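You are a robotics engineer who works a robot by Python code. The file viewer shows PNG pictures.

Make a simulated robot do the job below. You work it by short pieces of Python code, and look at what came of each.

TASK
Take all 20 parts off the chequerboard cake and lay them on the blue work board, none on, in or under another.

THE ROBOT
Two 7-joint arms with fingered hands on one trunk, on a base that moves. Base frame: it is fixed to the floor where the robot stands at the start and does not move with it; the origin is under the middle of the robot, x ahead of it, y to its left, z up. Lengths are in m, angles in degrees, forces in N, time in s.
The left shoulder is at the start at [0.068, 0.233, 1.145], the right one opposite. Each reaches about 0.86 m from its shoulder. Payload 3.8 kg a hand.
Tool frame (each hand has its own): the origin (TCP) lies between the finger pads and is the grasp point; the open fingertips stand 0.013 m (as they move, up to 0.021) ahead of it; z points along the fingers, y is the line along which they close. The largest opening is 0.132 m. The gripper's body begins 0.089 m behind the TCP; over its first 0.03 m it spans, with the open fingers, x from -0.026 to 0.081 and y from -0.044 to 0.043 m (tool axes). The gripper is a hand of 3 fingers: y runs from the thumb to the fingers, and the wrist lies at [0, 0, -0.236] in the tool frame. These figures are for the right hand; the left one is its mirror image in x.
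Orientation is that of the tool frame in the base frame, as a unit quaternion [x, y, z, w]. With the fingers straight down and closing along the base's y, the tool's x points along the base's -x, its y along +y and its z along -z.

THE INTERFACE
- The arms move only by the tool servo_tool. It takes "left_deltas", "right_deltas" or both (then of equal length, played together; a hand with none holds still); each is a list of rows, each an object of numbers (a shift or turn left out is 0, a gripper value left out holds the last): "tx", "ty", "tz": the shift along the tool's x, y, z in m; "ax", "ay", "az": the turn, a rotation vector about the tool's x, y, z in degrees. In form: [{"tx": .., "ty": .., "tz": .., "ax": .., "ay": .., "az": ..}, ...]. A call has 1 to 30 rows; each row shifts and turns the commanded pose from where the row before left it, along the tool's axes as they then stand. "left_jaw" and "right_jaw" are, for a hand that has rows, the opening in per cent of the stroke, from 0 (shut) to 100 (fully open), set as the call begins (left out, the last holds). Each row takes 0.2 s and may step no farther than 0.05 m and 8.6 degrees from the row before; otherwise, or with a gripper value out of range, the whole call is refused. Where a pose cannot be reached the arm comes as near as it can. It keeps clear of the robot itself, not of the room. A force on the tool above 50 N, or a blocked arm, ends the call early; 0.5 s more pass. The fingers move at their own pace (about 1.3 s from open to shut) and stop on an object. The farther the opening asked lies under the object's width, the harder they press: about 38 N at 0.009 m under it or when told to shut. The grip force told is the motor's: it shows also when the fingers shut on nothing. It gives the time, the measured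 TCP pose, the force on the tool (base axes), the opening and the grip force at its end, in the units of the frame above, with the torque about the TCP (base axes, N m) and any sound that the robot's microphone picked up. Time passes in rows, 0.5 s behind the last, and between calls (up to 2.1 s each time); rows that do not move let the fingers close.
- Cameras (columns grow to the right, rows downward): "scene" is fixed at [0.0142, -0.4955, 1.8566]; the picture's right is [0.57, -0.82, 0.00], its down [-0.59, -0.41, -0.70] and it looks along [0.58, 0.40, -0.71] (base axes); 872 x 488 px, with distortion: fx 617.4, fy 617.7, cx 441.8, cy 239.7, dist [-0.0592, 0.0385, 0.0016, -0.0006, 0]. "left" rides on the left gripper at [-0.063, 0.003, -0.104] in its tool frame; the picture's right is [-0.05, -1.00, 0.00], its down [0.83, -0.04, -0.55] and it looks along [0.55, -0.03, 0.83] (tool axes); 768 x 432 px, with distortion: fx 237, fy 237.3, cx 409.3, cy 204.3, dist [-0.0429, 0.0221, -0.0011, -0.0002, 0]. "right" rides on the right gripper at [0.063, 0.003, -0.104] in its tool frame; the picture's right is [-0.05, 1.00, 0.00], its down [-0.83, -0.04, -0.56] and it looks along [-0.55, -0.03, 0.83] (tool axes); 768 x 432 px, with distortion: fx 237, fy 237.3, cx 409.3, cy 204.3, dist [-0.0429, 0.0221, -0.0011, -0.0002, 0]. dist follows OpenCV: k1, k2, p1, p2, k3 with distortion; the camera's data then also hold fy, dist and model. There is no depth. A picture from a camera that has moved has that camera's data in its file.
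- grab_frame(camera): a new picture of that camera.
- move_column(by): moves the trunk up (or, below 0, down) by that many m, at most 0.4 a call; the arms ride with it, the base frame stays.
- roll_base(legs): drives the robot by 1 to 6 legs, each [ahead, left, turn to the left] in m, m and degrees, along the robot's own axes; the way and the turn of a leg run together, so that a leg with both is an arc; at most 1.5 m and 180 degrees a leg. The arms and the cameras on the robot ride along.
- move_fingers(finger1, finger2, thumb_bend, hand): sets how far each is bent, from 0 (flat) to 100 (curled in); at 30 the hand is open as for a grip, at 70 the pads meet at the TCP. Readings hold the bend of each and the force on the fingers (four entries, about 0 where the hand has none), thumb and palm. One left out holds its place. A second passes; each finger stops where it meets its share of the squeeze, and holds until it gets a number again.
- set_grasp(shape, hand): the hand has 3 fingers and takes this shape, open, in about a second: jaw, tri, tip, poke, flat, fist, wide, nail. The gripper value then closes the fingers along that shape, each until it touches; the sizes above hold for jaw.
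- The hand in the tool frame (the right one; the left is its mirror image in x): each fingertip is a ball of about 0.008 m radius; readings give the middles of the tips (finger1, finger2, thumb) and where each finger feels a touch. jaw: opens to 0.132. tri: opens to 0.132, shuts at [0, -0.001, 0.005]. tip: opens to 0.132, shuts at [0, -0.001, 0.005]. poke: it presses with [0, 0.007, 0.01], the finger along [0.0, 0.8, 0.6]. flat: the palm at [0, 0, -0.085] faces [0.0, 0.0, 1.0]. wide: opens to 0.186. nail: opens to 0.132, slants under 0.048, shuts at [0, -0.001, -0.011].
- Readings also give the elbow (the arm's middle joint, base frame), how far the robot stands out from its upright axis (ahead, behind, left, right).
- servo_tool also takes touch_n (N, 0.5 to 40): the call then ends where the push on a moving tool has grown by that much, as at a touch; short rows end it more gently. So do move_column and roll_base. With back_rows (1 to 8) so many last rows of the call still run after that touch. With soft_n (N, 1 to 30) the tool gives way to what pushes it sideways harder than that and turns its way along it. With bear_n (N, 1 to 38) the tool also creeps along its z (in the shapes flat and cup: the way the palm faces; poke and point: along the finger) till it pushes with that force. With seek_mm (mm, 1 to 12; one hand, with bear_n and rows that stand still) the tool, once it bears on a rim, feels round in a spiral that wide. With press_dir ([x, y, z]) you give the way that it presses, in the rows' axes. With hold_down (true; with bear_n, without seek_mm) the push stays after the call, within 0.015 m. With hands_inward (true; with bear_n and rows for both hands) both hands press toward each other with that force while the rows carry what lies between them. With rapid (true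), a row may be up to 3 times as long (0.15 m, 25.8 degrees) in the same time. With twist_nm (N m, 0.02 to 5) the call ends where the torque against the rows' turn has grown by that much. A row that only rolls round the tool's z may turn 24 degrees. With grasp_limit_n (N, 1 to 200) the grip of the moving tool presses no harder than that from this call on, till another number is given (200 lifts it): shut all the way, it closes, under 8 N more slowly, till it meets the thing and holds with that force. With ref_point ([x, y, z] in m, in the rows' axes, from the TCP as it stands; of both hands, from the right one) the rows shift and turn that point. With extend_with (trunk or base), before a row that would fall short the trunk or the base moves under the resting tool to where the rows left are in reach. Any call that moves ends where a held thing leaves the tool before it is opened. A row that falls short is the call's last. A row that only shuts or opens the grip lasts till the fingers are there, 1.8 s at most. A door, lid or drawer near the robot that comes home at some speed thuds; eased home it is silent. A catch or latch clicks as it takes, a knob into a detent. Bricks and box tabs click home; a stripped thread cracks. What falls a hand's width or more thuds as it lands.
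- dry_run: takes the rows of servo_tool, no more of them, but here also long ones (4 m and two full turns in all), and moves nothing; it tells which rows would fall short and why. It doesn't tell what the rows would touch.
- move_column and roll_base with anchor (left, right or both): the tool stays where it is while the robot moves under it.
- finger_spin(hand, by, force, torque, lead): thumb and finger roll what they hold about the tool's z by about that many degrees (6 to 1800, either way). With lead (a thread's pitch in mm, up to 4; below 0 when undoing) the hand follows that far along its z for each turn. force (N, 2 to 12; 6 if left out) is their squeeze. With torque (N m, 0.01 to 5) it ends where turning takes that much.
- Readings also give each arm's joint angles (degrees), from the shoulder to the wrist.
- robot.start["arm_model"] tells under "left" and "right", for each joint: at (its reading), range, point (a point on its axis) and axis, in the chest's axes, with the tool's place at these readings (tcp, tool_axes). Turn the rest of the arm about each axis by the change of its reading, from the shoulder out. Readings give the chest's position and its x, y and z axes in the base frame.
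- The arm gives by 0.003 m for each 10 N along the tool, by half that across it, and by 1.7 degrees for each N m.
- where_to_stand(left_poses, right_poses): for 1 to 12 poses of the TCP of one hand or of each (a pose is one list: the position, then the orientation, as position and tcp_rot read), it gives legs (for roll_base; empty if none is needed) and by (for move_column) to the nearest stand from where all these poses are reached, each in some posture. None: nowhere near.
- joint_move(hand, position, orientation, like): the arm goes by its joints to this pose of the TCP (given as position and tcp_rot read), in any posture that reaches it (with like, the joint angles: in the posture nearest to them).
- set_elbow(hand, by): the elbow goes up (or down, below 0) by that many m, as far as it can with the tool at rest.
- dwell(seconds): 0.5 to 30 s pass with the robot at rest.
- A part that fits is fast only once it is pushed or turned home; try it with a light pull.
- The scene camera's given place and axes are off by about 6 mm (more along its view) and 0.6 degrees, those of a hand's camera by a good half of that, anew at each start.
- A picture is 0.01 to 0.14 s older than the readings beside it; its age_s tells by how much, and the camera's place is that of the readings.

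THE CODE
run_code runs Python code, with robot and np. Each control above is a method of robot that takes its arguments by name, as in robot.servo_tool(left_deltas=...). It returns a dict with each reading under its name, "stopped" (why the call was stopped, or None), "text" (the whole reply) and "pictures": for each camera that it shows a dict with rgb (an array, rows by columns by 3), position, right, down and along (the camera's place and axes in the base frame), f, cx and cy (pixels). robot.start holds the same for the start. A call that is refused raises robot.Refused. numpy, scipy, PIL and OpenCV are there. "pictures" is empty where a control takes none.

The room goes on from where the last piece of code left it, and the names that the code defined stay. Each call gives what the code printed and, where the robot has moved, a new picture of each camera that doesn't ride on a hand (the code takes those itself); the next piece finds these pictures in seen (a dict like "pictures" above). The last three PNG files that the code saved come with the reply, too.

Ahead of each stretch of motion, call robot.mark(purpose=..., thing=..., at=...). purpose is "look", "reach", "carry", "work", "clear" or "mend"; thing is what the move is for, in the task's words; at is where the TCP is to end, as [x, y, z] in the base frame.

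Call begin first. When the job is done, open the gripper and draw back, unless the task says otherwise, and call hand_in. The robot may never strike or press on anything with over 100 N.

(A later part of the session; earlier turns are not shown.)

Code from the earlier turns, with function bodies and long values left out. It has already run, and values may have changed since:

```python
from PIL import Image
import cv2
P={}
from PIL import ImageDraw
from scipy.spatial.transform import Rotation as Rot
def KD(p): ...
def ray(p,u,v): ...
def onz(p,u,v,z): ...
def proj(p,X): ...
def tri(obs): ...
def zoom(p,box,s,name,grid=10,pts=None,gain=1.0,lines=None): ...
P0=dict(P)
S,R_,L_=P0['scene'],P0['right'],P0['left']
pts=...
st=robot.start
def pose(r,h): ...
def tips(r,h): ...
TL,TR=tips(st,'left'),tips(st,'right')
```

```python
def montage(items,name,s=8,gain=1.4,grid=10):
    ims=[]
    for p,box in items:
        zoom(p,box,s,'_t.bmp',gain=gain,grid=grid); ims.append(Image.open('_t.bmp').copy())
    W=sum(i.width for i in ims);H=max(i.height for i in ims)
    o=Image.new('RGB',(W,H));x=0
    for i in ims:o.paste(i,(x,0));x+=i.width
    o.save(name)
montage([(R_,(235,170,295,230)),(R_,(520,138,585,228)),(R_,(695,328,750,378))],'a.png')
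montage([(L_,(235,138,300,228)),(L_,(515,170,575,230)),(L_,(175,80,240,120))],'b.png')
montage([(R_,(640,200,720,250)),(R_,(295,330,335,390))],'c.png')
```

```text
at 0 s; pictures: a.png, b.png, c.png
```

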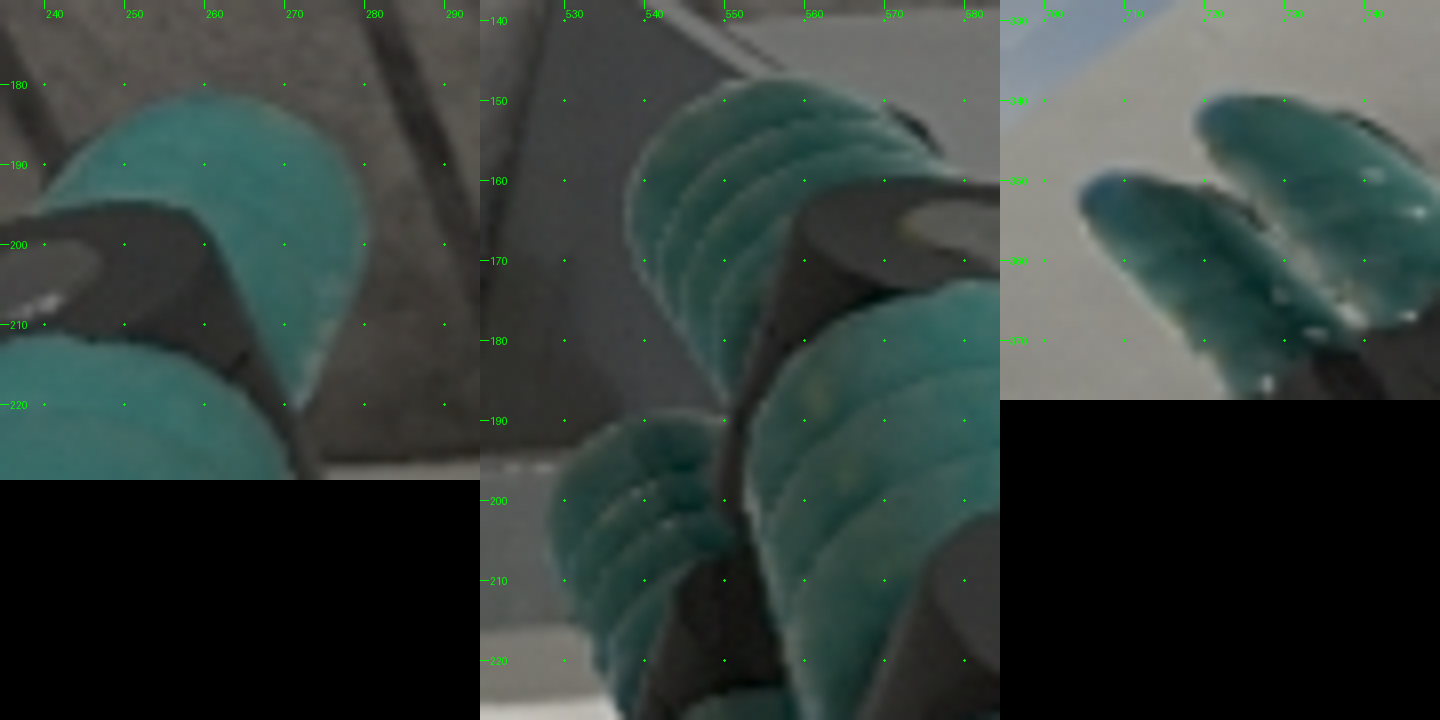

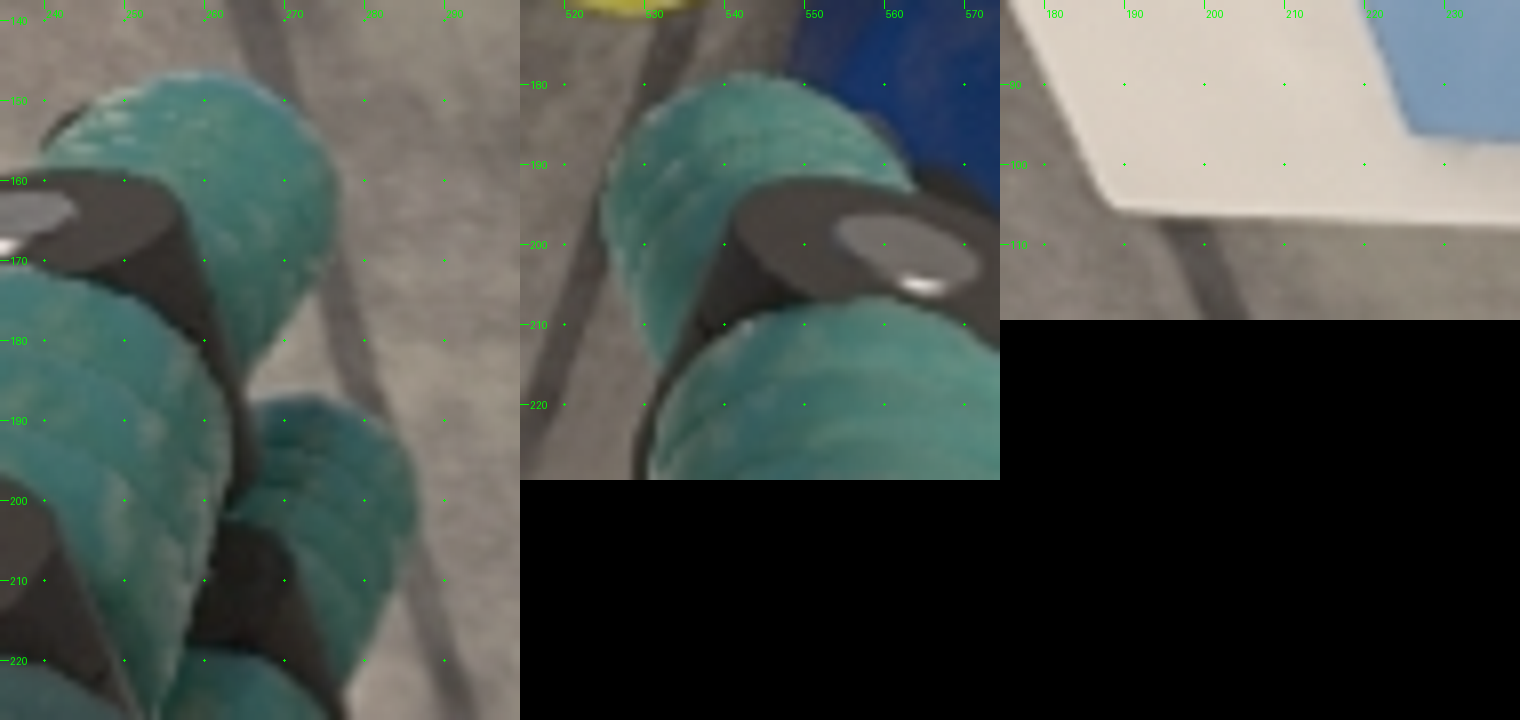

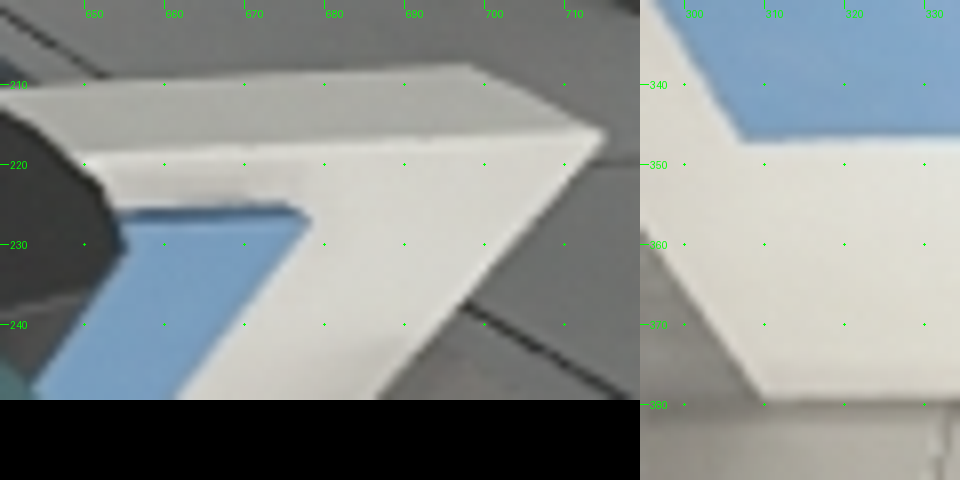

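```python
from scipy.optimize import least_squares
CAL={c:np.zeros(6) for c in ['scene','left','right']}
def corr(p,c,cal=None):
    k=(CAL if cal is None else cal)[c]
    M=np.array([p['right'],p['down'],p['along']]).T
    U,_,Vt=np.linalg.svd(M);M=U@Vt
    q=dict(p); q['position']=np.array(p['position'])+M@k[:3]
    M2=M@Rot.from_rotvec(k[3:]).as_matrix()
    q['right'],q['down'],q['along']=M2.T
    return q
par0=dict(cx=.64,cy=-.173,yaw=0.,ba=.065,bb=.114,bz=.842,la=.045,lb=.114,lz=.935,s=.096,sz=.955,kz=.965,
 ta=.05,tb=.02,tz=.95,w=.03,h=.028,ca=.045,Bx0=.54,Bx1=.94,By0=-.55,By1=.28,Bz=.83,Byaw=0.,Tx0=.53,Tx1=1.1,Ty0=-.6,Ty1=.33,Tz=.826,rt=.008)
def W(m,x,y,z):
    c,s=np.cos(m['yaw']),np.sin(m['yaw']); return np.array([m['cx']+c*x-s*y,m['cy']+s*x+c*y,z])
def WB(m,x,y,z):
    c,s=np.cos(m['Byaw']),np.sin(m['Byaw']); x-=.7;y+=.13; return np.array([.7+c*x-s*y,-.13+s*x+c*y,z])
F={
'lid_nearL':lambda m:W(m,-m['la'],m['lb'],m['lz']),'lid_nearR':lambda m:W(m,-m['la'],-m['lb'],m['lz']),
'lid_farL':lambda m:W(m,m['la'],m['lb'],m['lz']),'lid_farR':lambda m:W(m,m['la'],-m['lb'],m['lz']),
'base_nearL':lambda m:W(m,-m['ba'],m['bb'],m['bz']),'base_nearR':lambda m:W(m,-m['ba'],-m['bb'],m['bz']),
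'base_farL':lambda m:W(m,m['ba'],m['bb'],m['bz']),'base_farR':lambda m:W(m,m['ba'],-m['bb'],m['bz']),
'studL':lambda m:W(m,0,m['s'],m['sz']),'studR':lambda m:W(m,0,-m['s'],m['sz']),'knobtop':lambda m:W(m,0,0,m['kz']),
'tabN_L':lambda m:W(m,-m['ta'],m['tb'],m['tz']),'tabN_R':lambda m:W(m,-m['ta'],-m['tb'],m['tz']),
'tabF_L':lambda m:W(m,m['ta'],m['tb'],m['tz']),'tabF_R':lambda m:W(m,m['ta'],-m['tb'],m['tz']),
'board_nearL':lambda m:WB(m,m['Bx0'],m['By1'],m['Bz']),'board_farL':lambda m:WB(m,m['Bx1'],m['By1'],m['Bz']),
'board_nearR':lambda m:WB(m,m['Bx0'],m['By0'],m['Bz']),'board_farR':lambda m:WB(m,m['Bx1'],m['By0'],m['Bz']),
'table_nearL':lambda m:WB(m,m['Tx0'],m['Ty1'],m['Tz']),'table_farR':lambda m:WB(m,m['Tx1'],m['Ty0'],m['Tz']),
}
for i in range(4):
    for j in (1,2):
        F[f'x{i}{j}']=(lambda i,j:lambda m:W(m,-m['ca'],(i-1.5)*m['w'],m['bz']+j*m['h']))(i,j)
OBS=[] # (cam name, picture, feature, u, v, sigma)
def add(c,p,d,sg=.5):
    for k,(u,v) in d.items(): OBS.append((c,p,k,u,v,sg))
add('scene',S,dict(lid_nearL=(420.5,307.8),lid_nearR=(526.3,366.5),lid_farR=(554.7,324.8),lid_farL=(452.7,271.8),base_nearL=(416,342.5),base_nearR=(516.3,400.3),base_farR=(553.3,345),
 studL=(443.2,287.2),studR=(534.7,335),knobtop=(487.8,307.8),tabN_L=(462,328.3),tabN_R=(479.5,337.7),tabF_L=(495.5,286.3),tabF_R=(512.8,294.8),
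 board_nearL=(284,283.8),board_farL=(394.3,185),board_farR=(711.3,333.3),table_farR=(773,276),
 x32=(452,335.8),x31=(451.5,346),x22=(464.3,342.5),x21=(463.8,352.5),x12=(477.5,350),x11=(476.5,360),x02=(490.5,357.3),x01=(489,367.3)))
add('right',R_,dict(lid_nearL=(509.7,301),lid_nearR=(372.2,305.7),lid_farR=(380.3,339.5),base_nearL=(495.8,252.5),base_nearR=(376.3,258.3),studL=(498.8,328.8),studR=(383.8,333.2),knobtop=(441.3,335.8),
 tabN_L=(454,310),tabN_R=(429.3,311),tabF_L=(450.7,346.5),tabF_R=(430,347.5),board_nearL=(678.5,226.5),board_farR=(307.3,347.3),table_nearL=(715,216),table_farR=(309.5,379.3),
 x01=(414,275.3),x11=(429.5,274.7),x21=(445.3,274),x31=(460.8,273.5),x02=(414.3,288.2),x12=(430.7,287.5),x22=(447.2,286.8),x32=(463.7,286)))
add('left',L_,dict(lid_nearL=(542.5,69),base_nearL=(499.8,82.8),base_nearR=(693.5,91.5),tabN_L=(671,83),tabN_R=(727,83.5),board_nearL=(226,96.3),table_nearL=(188.3,105.6)))
nomtip={'right':np.array([[.012,.074,.005],[-.012,.074,.005],[0,-.075,.004]]),'left':np.array([[-.012,.074,.005],[.012,.074,.005],[0,-.075,.004]])}
def ntips(r,h):
    p,Rm=pose(r,h); return p+nomtip[h]@Rm.T
TL,TR=ntips(st,'left'),ntips(st,'right')
FIX=[('scene',S,TL[0],327,243.7,.7),('scene',S,TL[1],318.6,251.3,.7),('scene',S,TL[2],387.3,284,1.),('right',R_,TL[0],712,354.5,1.5),('right',R_,TL[1],727,344.7,1.5)]
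SIL=[('right',R_,TR[2],[(261,181),(270,183.3),(276,188),(280,197),(279,205)]),
 ('right',R_,TR[0],[(557,147.2),(548,149.3),(541,155),(537.6,164),(539,171)]),
 ('right',R_,TR[1],[(543,188.7),(535,190.8),(530,195.5),(527.8,203)]),
 ('left',L_,TL[0],[(260,146.5),(268,149),(274,155),(277,163),(275.5,170)]),
 ('left',L_,TL[1],[(272,186.8),(279,188.5),(284.5,193.5),(286.7,200)]),
 ('left',L_,TL[2],[(543,178.5),(534,181),(527.5,187),(524.5,196),(526,204)])]
def solve(par0,verbose=True):
    keys=list(par0); x0=np.r_[[par0[k] for k in keys],CAL['scene'],CAL['left'],CAL['right']]
    def un(x):
        n=len(keys);return dict(zip(keys,x[:n])),{'scene':x[n:n+6],'left':x[n+6:n+12],'right':x[n+12:]}
    def res(x,rep=False):
        m,cal=un(x);out=[];cache={}
        def cp(p,c):
            if id(p) not in cache: cache[id(p)]=corr(p,c,cal)
            return cache[id(p)]
        for c,p,k,u,v,sg in OBS:
            e=(proj(cp(p,c),F[k](m))[0]-(u,v));out+=list(e/sg)
            if rep and np.abs(e/sg).max()>2: print(c,k,e)
        for c,p,X,u,v,sg in FIX:
            e=(proj(cp(p,c),X)[0]-(u,v));out+=list(e/sg)
            if rep and np.abs(e/sg).max()>1.5: print('fix',c,e)
        for c,p,X,uv in SIL:
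            for u,v in uv:
                o,d=ray(cp(p,c),u,v);out.append((np.linalg.norm(np.cross(X-o,d))-m['rt'])/.0007)
        out+=list(cal['scene']/[.004,.004,.008,.007,.007,.007])
        for c in('left','right'): out+=list(cal[c]/[.0025,.0025,.004,.004,.004,.004])
        out+=[(m[k]-par0[k])/.1 for k in keys]
        return np.array(out)
    s=least_squares(res,x0,loss='soft_l1',f_scale=2,x_scale=.001)
    m,cal=un(s.x)
    if verbose:
        res(s.x,True)
        sd=np.sqrt(np.diag(np.linalg.inv(s.jac.T@s.jac)))
        print('cost',s.cost,len(s.fun)); print({k:(round(float(m[k]),4),round(float(d),4)) for k,d in zip(keys,sd)}); print(cal)
    return m,cal
M,cal=solve(par0); CAL.update(cal)
```

```text
scene x31 [-0.4437 -1.3179]
scene x11 [-0.186  -1.0614]
scene x01 [ 0.2918 -1.0433]
fix right [2.3155 0.8643]
cost 37.24510668865392 200
{'cx': (0.653, 0.0009), 'cy': (-0.171, 0.0006), 'yaw': (0.009, 0.0025), 'ba': (0.075, 0.0005), 'bb': (0.1144, 0.0004), 'bz': (0.8418, 0.001), 'la': (0.055, 0.0005), 'lb': (0.1139, 0.0004), 'lz': (0.9309, 0.0008), 's': (0.0992, 0.0005), 'sz': (0.9479, 0.0009), 'kz': (0.9556, 0.001), 'ta': (0.0599, 0.0004), 'tb': (0.0195, 0.0002), 'tz': (0.9457, 0.0008), 'w': (0.0286, 0.0002), 'h': (0.0289, 0.0005), 'ca': (0.0567, 0.0007), 'Bx0': (0.5465, 0.0013), 'Bx1': (0.9475, 0.0023), 'By0': (-0.5405, 0.0019), 'By1': (0.2788, 0.0015), 'Bz': (0.8282, 0.0015), 'Byaw': (0.0094, 0.003), 'Tx0': (0.5314, 0.0015), 'Tx1': (1.1941, 0.0039), 'Ty0': (-0.611, 0.0026), 'Ty1': (0.3388, 0.002), 'Tz': (0.8202, 0.0017), 'rt': (0.0077, 0.0003)}
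{'scene': array([ 0.0035, -0.0003, -0.0006,  0.0014,  0.0053, -0.0063]), 'left': array([ 0.0035, -0.0002, -0.0014, -0.001 , -0.0034, -0.0019]), 'right': array([ 0.003 , -0.    ,  0.0028,  0.0031,  0.0027, -0.0013])}
at 0 s; pictures: none, as the robot has not moved
```

```python
Sc,Rc,Lc=corr(S,'scene'),corr(R_,'right'),corr(L_,'left')
print('sample top nearR',tri([(Sc,421.3,268),(Rc,522.5,301)]))
print('sample bottom nearR',tri([(Sc,421.3,293.3),(Rc,518,290)]))
print('plinth top nearR',tri([(Sc,422,303),(Rc,512.5,284)]))
for n,(u,v,z) in dict(plNL=(367,262,.848),plNR=(422,303,.848),plNLb=(367,268.5,.828),topNL=(374,235,.932),topFL=(393.7,220.5,.932),topFR=(441,252,.932),topNR=(421.3,268,.932),
   rk1=(445.5,220,.855),rk2=(488,223,.855),rk3=(487,247,.855),rk4=(443,244,.855),rk3b=(486,255.7,.828),rk4b=(443,252.5,.828)).items(): print(n,onz(Sc,u,v,z))
print('rack',tri([(Sc,488,223),(Rc,497,351.5)]),tri([(Sc,487,247),(Rc,485.5,337)]))
# robot's own feet, things on the floor
for n,(u,v,z) in dict(footL=(393,163,.1),footR=(433,164,.1),knee=(388,205,.4),can=(530,145,.1),barrel=(550,175,0)).items(): print(n,onz(Lc,u,v,z))
for n,(u,v,z) in dict(foot=(435,5,.1),can=(360,62,0),can2=(328,90,0.15),barrel=(275,20,0),barrel2=(180,75,.3),leg=(531,131,0),leg2=(517,195,0),shelfL=(520,196,.3),shelfR=(329,206,.3)).items(): print(n,onz(Rc,u,v,z))
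# top view
def topview(p,z,name,x0=.45,x1=1.0,y0=-.62,y1=.35,res=.0007,polys=()):
    xs=np.arange(x1,x0,-res);ys=np.arange(y1,y0,-res)
    X,Y=np.meshgrid(xs,ys,indexing='ij')
    Q=np.c_[X.ravel(),Y.ravel(),np.full(X.size,z)]-p['position']
    c=Q@np.array([p['right'],p['down'],p['along']]).T
    a,b=c[:,0]/c[:,2],c[:,1]/c[:,2];r2=a*a+b*b;k1,k2,p1,p2,_=p['dist'];g=1+k1*r2+k2*r2*r2
    u=p['f']*(a*g+2*p1*a*b+p2*(r2+2*a*a))+p['cx'];v=p['fy']*(b*g+p1*(r2+2*b*b)+2*p2*a*b)+p['cy']
    u[c[:,2]<=0]=-9
    im=Image.fromarray(cv2.remap(p['rgb'],u.reshape(X.shape).astype('f4'),v.reshape(X.shape).astype('f4'),cv2.INTER_CUBIC))
    d=ImageDraw.Draw(im);g=.05 if res>.0004 else .01
    f=lambda x,y:((y1-y)/res,(x1-x)/res)
    for x in np.arange(np.ceil(x0/g)*g,x1,g):
        d.text((2,f(x,0)[1]-5),'%.2f'%x,fill=(0,255,0))
        for y in np.arange(np.ceil(y0/g)*g,y1,g):
            a,b=f(x,y);d.ellipse([a-1,b-1,a+1,b+1],fill=(0,255,0))
    for y in np.arange(np.ceil(y0/g)*g,y1,g): d.text((f(0,y)[0]-12,2),'%.2f'%y,fill=(0,255,0))
    for pl in polys: d.line([f(q[0],q[1]) for q in list(pl)+[pl[0]]],fill=(255,0,255))
    im.save(name)
topview(Sc,.828,'a.png')
def Rdown(yaw): # tool z down, tool y at heading yaw (deg; 90 = base +y)
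    a=np.radians(yaw);y=np.array([np.cos(a),np.sin(a),0]);z=np.array([0,0,-1.]);return np.c_[np.cross(y,z),y,z]
def PQ(p,Rm): return [float(v) for v in p]+[float(v) for v in Rot.from_matrix(Rm).as_quat()]
for yaw in (0,180):
    r=robot.where_to_stand(right_poses=[PQ(p,Rdown(yaw)) for p in [(.653,-.114,.86),(.653,-.23,1.0),(.61,-.5,.85),(.88,-.5,.85),(.88,-.33,.85),(.88,-.33,.93)]])
    print(yaw,r['text'])
```

```text
sample top nearR (array([0.7482, 0.0439, 0.8351]), [0.009, 0.009])
sample bottom nearR (array([0.6777, 0.0018, 0.8535]), [0.0001, 0.0001])
plinth top nearR (array([ 0.6581, -0.0138,  0.8525]), [0.0003, 0.0003])
plNL [0.6845 0.1555 0.848 ]
plNR [ 0.661  -0.0119  0.848 ]
plNLb [0.6825 0.1559 0.828 ]
topNL [0.6972 0.1384 0.932 ]
topFL [0.7563 0.1315 0.932 ]
topFR [ 0.7382 -0.0058  0.932 ]
topNR [0.679  0.0014 0.932 ]
rk1 [0.8893 0.0855 0.855 ]
rk2 [ 0.9383 -0.0016  0.855 ]
rk3 [ 0.8706 -0.0407  0.855 ]
rk4 [0.8213 0.0457 0.855 ]
rk3b [ 0.8689 -0.041   0.828 ]
rk4b [0.8207 0.045  0.828 ]
rack (array([ 0.934 , -0.0033,  0.8598]), [0.0006, 0.0006]) (array([ 0.8749, -0.0387,  0.8499]), [0.0003, 0.0003])
footL [0.137  0.1048 0.1   ]
footR [ 0.1422 -0.0859  0.1   ]
knee [0.0984 0.1052 0.4   ]
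can [ 0.2616 -0.521   0.1   ]
barrel [ 0.0703 -0.7414  0.    ]
foot [ 0.121  -0.1086  0.1   ]
can [ 0.2826 -0.4163 -0.    ]
can2 [ 0.3652 -0.5298  0.15  ]
barrel [ 0.1233 -0.7275  0.    ]
barrel2 [ 0.2786 -0.9523  0.3   ]
leg [0.6137 0.3794 0.    ]
leg2 [0.984  0.3835 0.    ]
shelfL [0.7991 0.2455 0.3   ]
shelfR [ 0.8092 -0.5874  0.3   ]
0 legs: [[0.375, -0.075, 0.0]]
by: 0.0
180 legs: [[0.375, -0.075, 0.0]]
by: 0.0
at 0 s; pictures: scene, a.png
```

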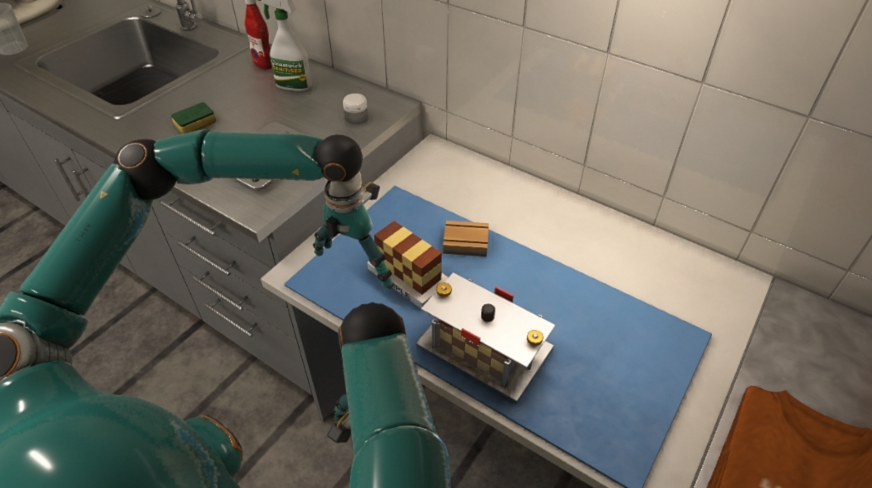

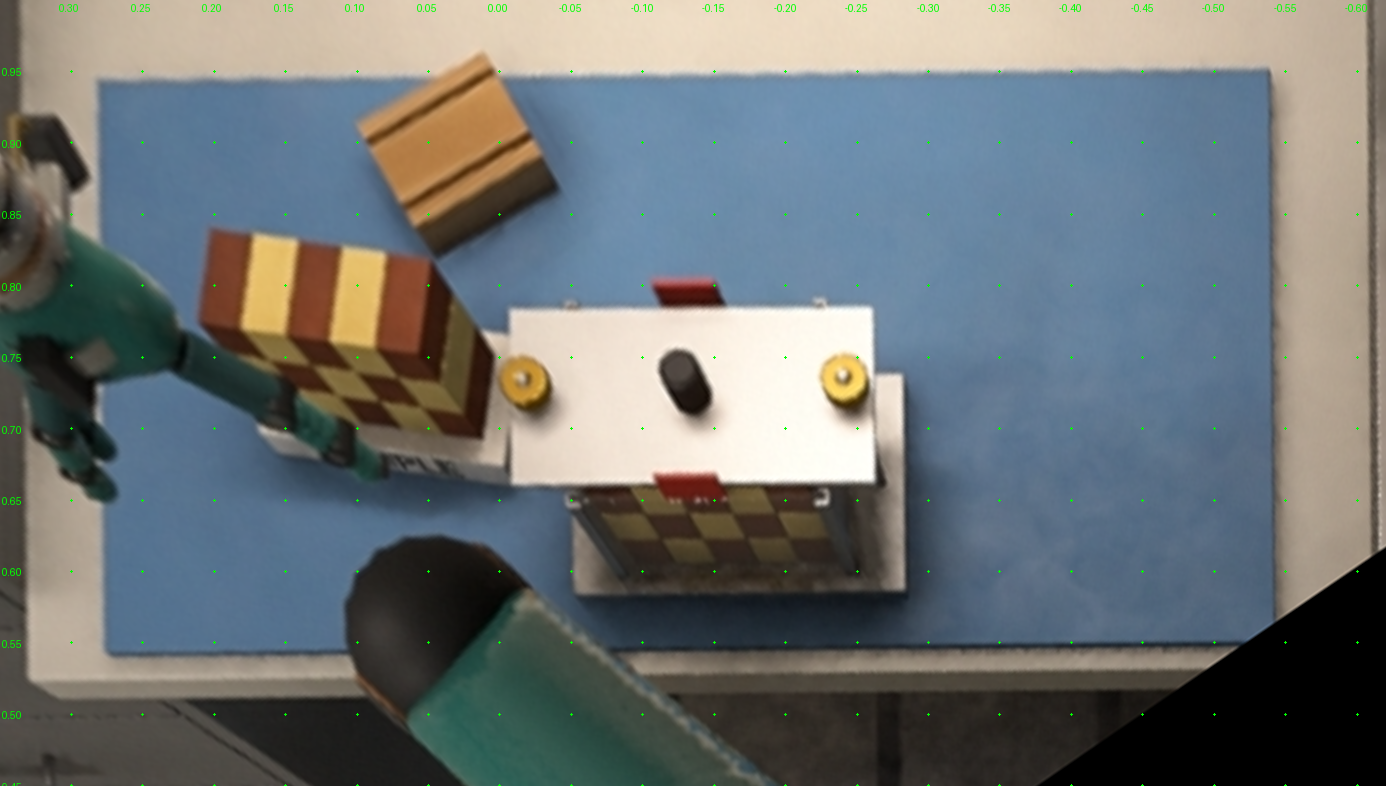

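```python
AM=robot.start['arm_model']
def fk(h,q):
    a=AM[h];Rm=np.eye(3);t=np.zeros(3);J=[]
    for i in range(7):
        ax=np.array(a['axis'][i]);ax/=np.linalg.norm(ax);pt=np.array(a['point'][i])
        J.append((Rm@pt+t,Rm@ax))
        Ri=Rot.from_rotvec(ax*np.radians(q[i]-a['at'][i])).as_matrix()
        t=Rm@(pt-Ri@pt)+t;Rm=Rm@Ri
    return Rm@np.array(a['tcp'])+t,Rm@np.array(a['tool_axes']).T,J
CH0=(np.array(st['chest position']),np.array(st['chest axes']).T)
def ik(h,p,Rm,q0,chest):
    cp,cR=chest;pl=cR.T@(np.array(p)-cp);Rl=cR.T@Rm
    lo,hi=np.array(AM[h]['range']).T
    def f(q):
        a,b,_=fk(h,q);return np.r_[(a-pl)*1000,Rot.from_matrix(b@Rl.T).as_rotvec()*200,(q-q0)*.003]
    s=least_squares(f,np.clip(q0,lo+4,hi-4),bounds=(lo+3,hi-3))
    el=cp+cR@fk(h,s.x)[2][3][0]
    return s.x.round(0),round(float(np.linalg.norm(s.fun[:6])),1),el.round(2)
def Rax(ax,deg): return Rot.from_rotvec(np.array(ax,float)/np.linalg.norm(ax)*np.radians(deg)).as_matrix()
Rp=Rax([0,0,1],90)@Rax([0,1,0],-57)@Rdown(180)
print(Rp)
for dx,dy in [(.25,-.05),(.29,-.07)]:
    ch=(CH0[0]+[dx,dy,0],CH0[1]);print(dx,dy)
    q=np.array(AM['right']['at'])
    for n,p,Rm in [('nut',(.654,-.27,.943),Rdown(150)),('tab',(.593,-.171,.942),Rdown(180)),('tabup',(.593,-.171,1.05),Rdown(180)),('bar',(.653,-.114,.862),Rax([1,0,0],15)@Rdown(180)),('bar',(.653,-.228,.862),Rax([1,0,0],-15)@Rdown(180)),
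       ('nearR',(.61,-.51,.85),Rdown(180)),('farR',(.885,-.51,.85),Rdown(180)),('farL',(.885,-.33,.85),Rdown(180)),('pane1',(.83,-.18,.85),Rp),('pane2',(.83,-.30,.85),Rp)]:
        q,e,el=ik('right',p,Rm,q,ch);print(n,q,e,el)
    q=np.array(AM['left']['at'])
    for n,p,Rm in [('nut',(.652,-.072,.943),Rdown(120)),('knob',(.653,-.171,.948),Rdown(120)),('lid',(.8,.222,.85),Rdown(210)),('bar',(.653,-.114,.862),Rdown(180)),('C',(.61,.1,.85),Rdown(180))]:
        q,e,el=ik('left',p,Rm,q,ch);print('L',n,q,e,el)
```

```text
[[ 1.     -0.      0.    ]
 [-0.     -0.5446  0.8387]
 [-0.     -0.8387 -0.5446]]
0.25 -0.05
nut [-30. 144.  50. 117. -62.  62.  85.] 0.0 [ 0.48 -0.47  1.31]
tab [-59. 144.  90. 129. -76.  72.  81.] 21.3 [ 0.51 -0.49  1.24]
tabup [-41. 144.  90. 121. -58.  83.  76.] 12.8 [ 0.49 -0.47  1.29]
bar [-63. 144.  76. 123. -82.  41.  72.] 52.5 [ 0.52 -0.49  1.22]
bar [-63. 144.  79. 122. -90.  71.  74.] 50.8 [ 0.52 -0.49  1.22]
nearR [-63. 110.  62. 111. -81.  63.  24.] 0.0 [ 0.35 -0.59  1.22]
farR [-63. 144.  54.  63. -55.  52.   4.] 63.8 [ 0.51 -0.5   1.21]
farL [-63. 144.  67.  84. -71.  49.  31.] 87.7 [ 0.51 -0.5   1.22]
pane1 [ -63.  144.   56.   92.    9.   31. -114.] 84.7 [ 0.51 -0.5   1.21]
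pane2 [ -63.  144.   45.   77.   15.   49. -123.] 63.8 [ 0.51 -0.5   1.21]
L nut [127.  39. -92. 105. -73.  74.  29.] 0.0 [0.62 0.22 1.25]
L knob [129.  22. -90.  87. -70.  77.  29.] 0.0 [0.62 0.12 1.24]
L lid [ 114.   66. -108.   88.  -73.   65.   69.] 0.0 [0.57 0.37 1.21]
L bar [ 125.   27. -100.   98.  -76.   64.   91.] 0.0 [0.63 0.16 1.22]
L C [ 122.   64. -111.  131.  -90.   59.   89.] 0.0 [0.57 0.35 1.24]
0.29 -0.07
nut [-26. 144.  50. 125. -63.  60.  93.] 0.0 [ 0.51 -0.49  1.32]
tab [-56. 144.  90. 136. -76.  69.  89.] 29.2 [ 0.55 -0.5   1.25]
tabup [-37. 144.  90. 127. -55.  79.  82.] 18.4 [ 0.52 -0.49  1.31]
bar [-63. 144.  76. 129. -87.  41.  80.] 56.6 [ 0.56 -0.51  1.22]
bar [-63. 144.  80. 129. -90.  71.  81.] 54.2 [ 0.56 -0.51  1.22]
nearR [-63. 105.  62. 121. -86.  64.  30.] 0.0 [ 0.36 -0.62  1.21]
farR [-63. 144.  56.  66. -57.  56.   7.] 37.5 [ 0.55 -0.52  1.21]
farL [-63. 144.  69.  89. -73.  51.  36.] 69.6 [ 0.56 -0.51  1.22]
pane1 [ -63.  144.   56.   97.    9.   29. -115.] 68.6 [ 0.55 -0.52  1.21]
pane2 [ -63.  144.   45.   81.   16.   50. -124.] 42.7 [ 0.55 -0.52  1.21]
L nut [127.  43. -91. 116. -74.  73.  36.] 0.0 [0.65 0.22 1.26]
L knob [130.  26. -89.  99. -71.  75.  37.] 0.0 [0.66 0.12 1.25]
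L lid [ 114.   74. -108.   99.  -77.   64.   73.] 0.0 [0.58 0.39 1.21]
L bar [124.  31. -99. 109. -80.  64. 100.] 0.0 [0.67 0.16 1.22]
L C [ 120.   69. -111.  140.  -96.   61.   94.] 0.0 [0.6  0.36 1.23]
at 0 s; pictures: none, as the robot has not moved
```

```python
def mirror_q():
    return np.array([115,65,-105,110,-75,65,60.])
for dx,dy in [(.25,-.05),(.29,-.07)]:
    ch=(CH0[0]+[dx,dy,0],CH0[1]);print(dx,dy)
    for n,p,Rm in [('nut',(.654,-.27,.943),Rdown(150)),('tab',(.593,-.171,.942),Rdown(180)),('tabup',(.593,-.171,1.05),Rdown(180)),('bar',(.653,-.114,.862),Rax([1,0,0],15)@Rdown(180)),('bar',(.653,-.228,.862),Rax([1,0,0],-15)@Rdown(180)),
       ('nearR',(.61,-.51,.85),Rdown(180)),('farR',(.885,-.51,.85),Rdown(180)),('farL',(.885,-.33,.85),Rdown(180)),('pane1',(.83,-.18,.85),Rp),('pane2',(.83,-.30,.85),Rp)]:
        q,e,el=ik('right',p,Rm,mirror_q(),ch);print(n,q,e,el)
q0=np.array(AM['right']['at'])
for dx,dy,tgt,yaw in [(.29,-.07,(.64,-.27,1.05),150),(0,0,(.35,-.2,1.05),150)]:
    ch=(CH0[0]+[dx,dy,0],CH0[1])
    q1,e,el=ik('right',tgt,Rdown(yaw),mirror_q(),ch);print(q1,e,el)
    for s in np.linspace(0,1,9):
        p,Rm,J=fk('right',q0+(q1-q0)*s);print((ch[0]+ch[1]@p).round(3),(ch[1]@Rm)[:,2].round(2),(ch[0]+ch[1]@J[3][0]).round(2))
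```

```text
0.25 -0.05
nut [ 128.   81. -104.  125.  -75.   73.   95.] 0.0 [ 0.51 -0.52  1.26]
tab [ 131.   66. -100.  133.  -75.   69.   89.] 0.0 [ 0.56 -0.45  1.28]
tabup [142.  70. -93. 127. -58.  80.  81.] 0.0 [ 0.52 -0.46  1.32]
bar [ 115.   60. -100.  121.  -85.   52.   82.] 0.0 [ 0.59 -0.44  1.21]
bar [ 123.   57. -109.  120.  -86.   75.   84.] 0.0 [ 0.59 -0.42  1.24]
nearR [ 108.  111. -111.  118.  -85.   63.   25.] 0.0 [ 0.36 -0.6   1.22]
farR [100.  57. -97.  32. -66.  78.  -6.] 0.0 [ 0.6  -0.45  1.13]
farL [ 108.   53. -101.   58.  -70.   73.   24.] 0.0 [ 0.61 -0.42  1.16]
pane1 [ 72.  55. -53.  69. -49.  64. -82.] 0.0 [ 0.55 -0.48  1.03]
pane2 [ 71.  61. -53.  55. -41.  78. -96.] 0.0 [ 0.54 -0.51  1.04]
0.29 -0.07
nut [ 129.   80. -103.  133.  -76.   72.  104.] 0.0 [ 0.55 -0.54  1.27]
tab [133.  61. -98. 139. -75.  67.  99.] 0.0 [ 0.61 -0.45  1.29]
tabup [145.  67. -92. 132. -55.  77.  89.] 0.0 [ 0.56 -0.46  1.34]
bar [115.  58. -98. 128. -92.  53.  94.] 0.0 [ 0.64 -0.45  1.2 ]
bar [ 124.   54. -108.  127.  -86.   74.   93.] 0.0 [ 0.64 -0.43  1.24]
nearR [ 107.  117. -110.  127.  -89.   63.   30.] 0.0 [ 0.36 -0.62  1.22]
farR [ 103.   70. -101.   59.  -68.   72.    7.] 0.0 [ 0.6  -0.52  1.17]
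farL [ 110.   59. -103.   74.  -72.   69.   34.] 0.0 [ 0.64 -0.46  1.18]
pane1 [ 67.  59. -52.  83. -52.  57. -76.] 0.0 [ 0.57 -0.52  1.03]
pane2 [ 64.  68. -51.  73. -42.  69. -91.] 0.0 [ 0.54 -0.56  1.04]
[142.  84. -97. 130. -60.  84. 100.] 0.0 [ 0.51 -0.54  1.3 ]
[ 0.595 -0.281  1.062] [ 0. -0. -1.] [ 0.39 -0.48  1.39]
[ 0.608 -0.319  1.083] [ 0.09  0.09 -0.99] [ 0.35 -0.52  1.36]
[ 0.614 -0.342  1.089] [ 0.14  0.19 -0.97] [ 0.34 -0.56  1.33]
[ 0.62  -0.346  1.084] [ 0.14  0.29 -0.95] [ 0.35 -0.59  1.28]
[ 0.627 -0.333  1.073] [ 0.1   0.36 -0.93] [ 0.37 -0.61  1.25]
[ 0.632 -0.309  1.062] [ 0.05  0.37 -0.93] [ 0.41 -0.61  1.23]
[ 0.634 -0.285  1.054] [-0.01  0.32 -0.95] [ 0.46 -0.6   1.24]
[ 0.635 -0.269  1.048] [-0.03  0.19 -0.98] [ 0.49 -0.57  1.26]
[ 0.639 -0.267  1.05 ] [ 0.01 -0.   -1.  ] [ 0.51 -0.54  1.3 ]
[142.  84. -97. 130. -60.  84. 100.] 0.0 [ 0.22 -0.47  1.3 ]
[ 0.305 -0.211  1.062] [ 0. -0. -1.] [ 0.1  -0.41  1.39]
[ 0.318 -0.249  1.083] [ 0.09  0.09 -0.99] [ 0.06 -0.45  1.36]
[ 0.324 -0.272  1.089] [ 0.14  0.19 -0.97] [ 0.05 -0.49  1.33]
[ 0.33  -0.276  1.084] [ 0.14  0.29 -0.95] [ 0.06 -0.52  1.28]
[ 0.337 -0.263  1.073] [ 0.1   0.36 -0.93] [ 0.08 -0.54  1.25]
[ 0.342 -0.239  1.062] [ 0.05  0.37 -0.93] [ 0.12 -0.54  1.23]
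[ 0.344 -0.215  1.054] [-0.01  0.32 -0.95] [ 0.17 -0.53  1.24]
[ 0.345 -0.199  1.048] [-0.03  0.19 -0.98] [ 0.2  -0.5   1.26]
[ 0.349 -0.197  1.05 ] [ 0.01 -0.   -1.  ] [ 0.22 -0.47  1.3 ]
at 0 s; pictures: none, as the robot has not moved
```

```python
from scipy.spatial.transform import Slerp
LAST={'r':robot.start}
def upd(r):
    LAST['r']=r;return r
def cur(h): return pose(LAST['r'],h)
def show(r,h=None):
    for k in ([h] if h else ['left','right']):
        p,Rm=pose(r,k)
        print(k,'p',p,'z',Rm[:,2].round(3),'yaw %.1f'%np.degrees(np.arctan2(Rm[1,1],Rm[0,1])),'F',r[k+'_force'],'gap',r[k+'_finger_gap'],'grip',r[k+'_gripper_force'],'ff',r[k+'_finger forces'],'q',r[k+'_joint angles'])
    ex=[l for l in r['text'].split('\n') if not l.startswith(('left_','right_','trunk travel','robot x','stands out','chest '))]
    print('  ',r['stopped'],ex)
PICS={}
def grab(c,name=None):
    p=robot.grab_frame(camera=c)['pictures'][c];p['cam']=c;p['r']=LAST['r']
    if name: PICS[name]=p
    return p
def C(p): return corr(p,p['cam'])
def torows(p0,R0,poses):
    rows=[]
    for p,Rm in poses:
        t=R0.T@(np.array(p)-p0);a=np.degrees(Rot.from_matrix(R0.T@Rm).as_rotvec())
        rows.append(dict(tx=float(t[0]),ty=float(t[1]),tz=float(t[2]),ax=float(a[0]),ay=float(a[1]),az=float(a[2])))
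        p0,R0=np.array(p,float),Rm
    return rows
def path(start,wps,v=.045,w=8.,blend=.03,acc=.016,v0=.008,v1=.006):
    """flowing path through waypoints [(p,R)], corners rounded; one pose per 0.2 s"""
    W_=[(np.array(p,float),Rm) for p,Rm in [start]+list(wps)]
    k=v/w
    seg=[max(np.linalg.norm(b[0]-a[0]),k*np.degrees(Rot.from_matrix(a[1].T@b[1]).magnitude()),1e-5) for a,b in zip(W_,W_[1:])]
    T=np.r_[0,np.cumsum(seg)];Pp=np.array([a[0] for a in W_])
    sl=Slerp(T,Rot.from_matrix(np.array([a[1] for a in W_])))
    lin=lambda s:np.array([np.interp(s,T,Pp[:,i]) for i in range(3)])
    bl=blend if hasattr(blend,'__len__') else [blend]*len(T)
    def at(s):
        s=min(max(s,0),T[-1])
        for i in range(1,len(T)-1):
            b=min(bl[i-1],seg[i-1]/2,seg[i]/2)
            if b>0 and abs(s-T[i])<b:
                u=(s-T[i]+b)/(2*b)
                return (1-u)**2*lin(T[i]-b)+2*u*(1-u)*Pp[i]+u*u*lin(T[i]+b),sl(s).as_matrix()
        return lin(s),sl(s).as_matrix()
    n=1
    while True:
        st_=np.array([min(v,v0+acc*i,v1+acc*(n-1-i)) for i in range(n)])
        if st_.sum()>=T[-1]:break
        n+=1
    return [at(s) for s in np.cumsum(st_*T[-1]/st_.sum())]
def run(h,poses,jaw=None,still=0,**kw):
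    rows=torows(*cur(h),poses)+[dict(tx=0.)]*still
    for i in range(0,len(rows),30):
        a={h+'_deltas':rows[i:i+30]}
        if jaw is not None and i==0:a[h+'_jaw']=float(jaw)
        r=upd(robot.servo_tool(**a,**kw))
        if r['stopped']:break
    return r
def go(h,wps,jaw=None,still=0,pk={},**kw): return run(h,path(cur(h),wps,**pk),jaw,still,**kw)
def dry(h,wps,pk={}):
    rows=torows(*cur(h),path(cur(h),wps,**pk))
    print(len(rows),robot.dry_run(**{h+'_deltas':rows[:30]})['text'])
def mark(purpose,thing,at): robot.mark(purpose=purpose,thing=thing,at=[round(float(x),4) for x in at])
def JAW(g): return float(np.clip(g/.132*100,0,100))
mark('reach','nuts of the chequerboard cake',[.577,-.281,1.06])
r=upd(robot.roll_base(legs=[[.27,-.07,0]]))
print(r['text'])
a=grab('left','L1');b=grab('right','R1');s=grab('scene','S1')
allp=np.array([f(M) for f in F.values()])
zoom(C(a),(0,0,768,432),2,'a.png',grid=0,pts=allp,gain=1.2)
zoom(C(b),(0,0,768,432),2,'b.png',grid=0,pts=allp,gain=1.2)
```

```text
time: 1.8
left_position: [0.8174, -0.0211, 1.038]
left_tcp_rot: [-0.002, 1.0, 0.0, -0.002]
left_force: [0.4, 0.1, 0.4]
left_torque: [0.0, 0.04, 0.0]
left_finger_gap: 0.1321
left_gripper_force: 0.1
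left_shape: jaw
left_bend: [30.0, 30.0, 30.0]
left_finger forces: [0.0, 0.0, 0.0, 0.0, 0.0, 0.1]
left_fingertips: [[-0.012, 0.073, 0.0044], [0.0124, 0.0746, 0.0046], [-0.001, -0.075, 0.0044]]
left_joint angles: [127.1, 43.4, -86.3, 76.2, -68.2, 91.0, -30.7]
left_elbow: [0.6367, 0.2216, 1.2607]
right_position: [0.5814, -0.2817, 1.0613]
right_tcp_rot: [0.0, 1.0, 0.001, -0.002]
right_force: [0.6, 0.3, 0.1]
right_torque: [-0.01, 0.05, 0.0]
right_finger_gap: 0.1321
right_gripper_force: 0.1
right_shape: jaw
right_bend: [30.0, 30.0, 30.0]
right_finger forces: [0.0, 0.0, 0.0, 0.0, 0.0, 0.0]
right_fingertips: [[0.0124, 0.0731, 0.0056], [-0.0121, 0.074, 0.0054], [0.0003, -0.0754, 0.0038]]
right_joint angles: [18.3, 146.7, 24.3, 130.2, -35.2, 67.3, 137.8]
right_elbow: [0.3753, -0.4783, 1.3937]
trunk travel left (down, up): [-0.425, 0.057]
robot x, y, heading: [0.2726, -0.0691, 0.1]
stands out: [0.631, 0.28, 0.36, 0.487]
chest position: [0.2987, -0.0697, 1.1277]
chest axes: [[0.9385, 0.0016, -0.3452], [-0.0015, 1.0, 0.0005], [0.3452, 0.0, 0.9385]]
at 2 s; pictures: scene, a.png, b.png
```

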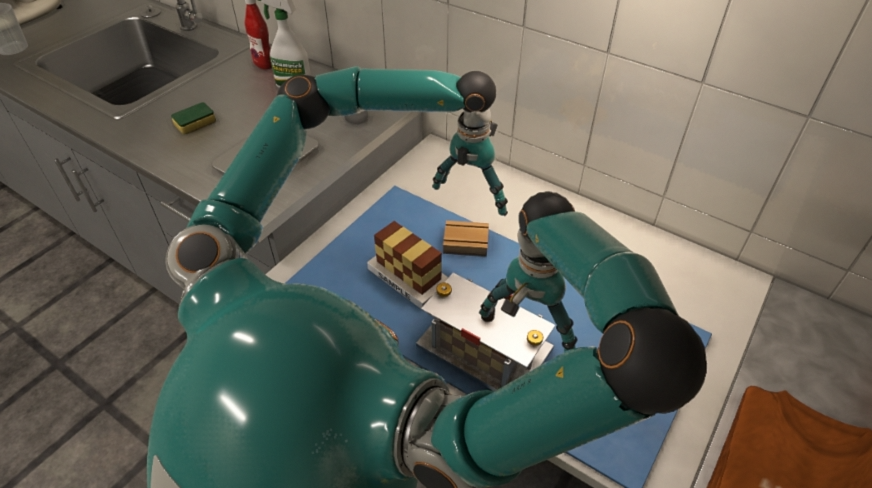

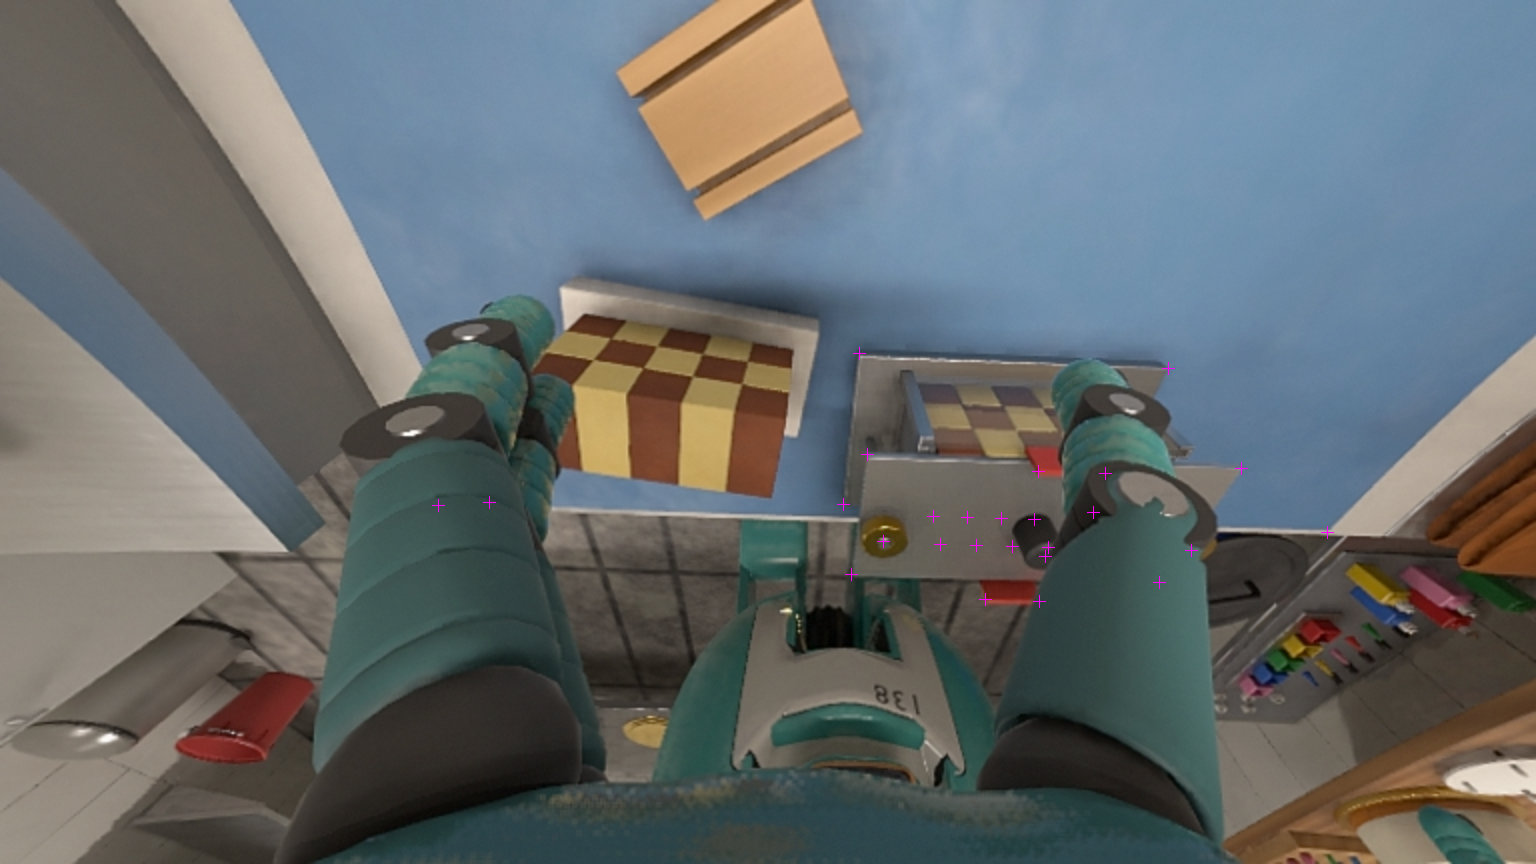

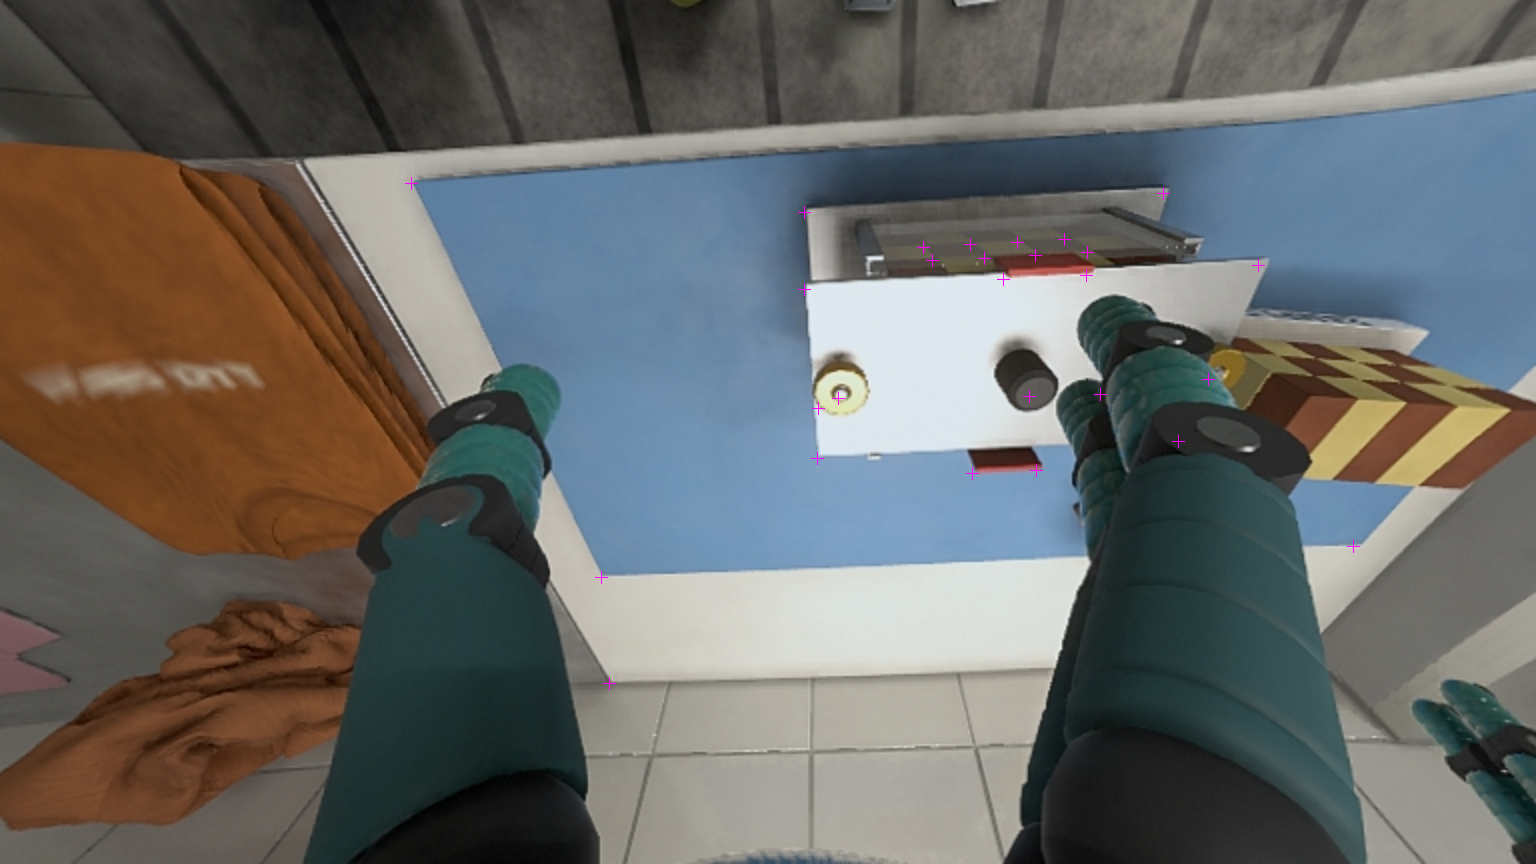

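```python
a=grab('left','L1b');b=grab('right','R1b');s=grab('scene','S1')
print(a['position'],PICS['L1']['position'],b['position'],PICS['R1']['position'])
zoom(C(a),(410,165,640,310),6,'a.png',pts=allp,gain=1.2)
zoom(C(b),(390,80,650,245),6,'b.png',pts=allp,gain=1.0)
montage([(b,(190,75,230,110)),(b,(285,270,320,305)),(b,(660,255,700,290)),(s,(420,185,520,225))],'c.png',s=7)
```

```text
[ 0.8796 -0.0165  1.144 ] [ 0.8796 -0.0165  1.144 ] [ 0.5174 -0.2774  1.1662] [ 0.5174 -0.2774  1.1662]
at 2 s; pictures: a.png, b.png, c.png
```

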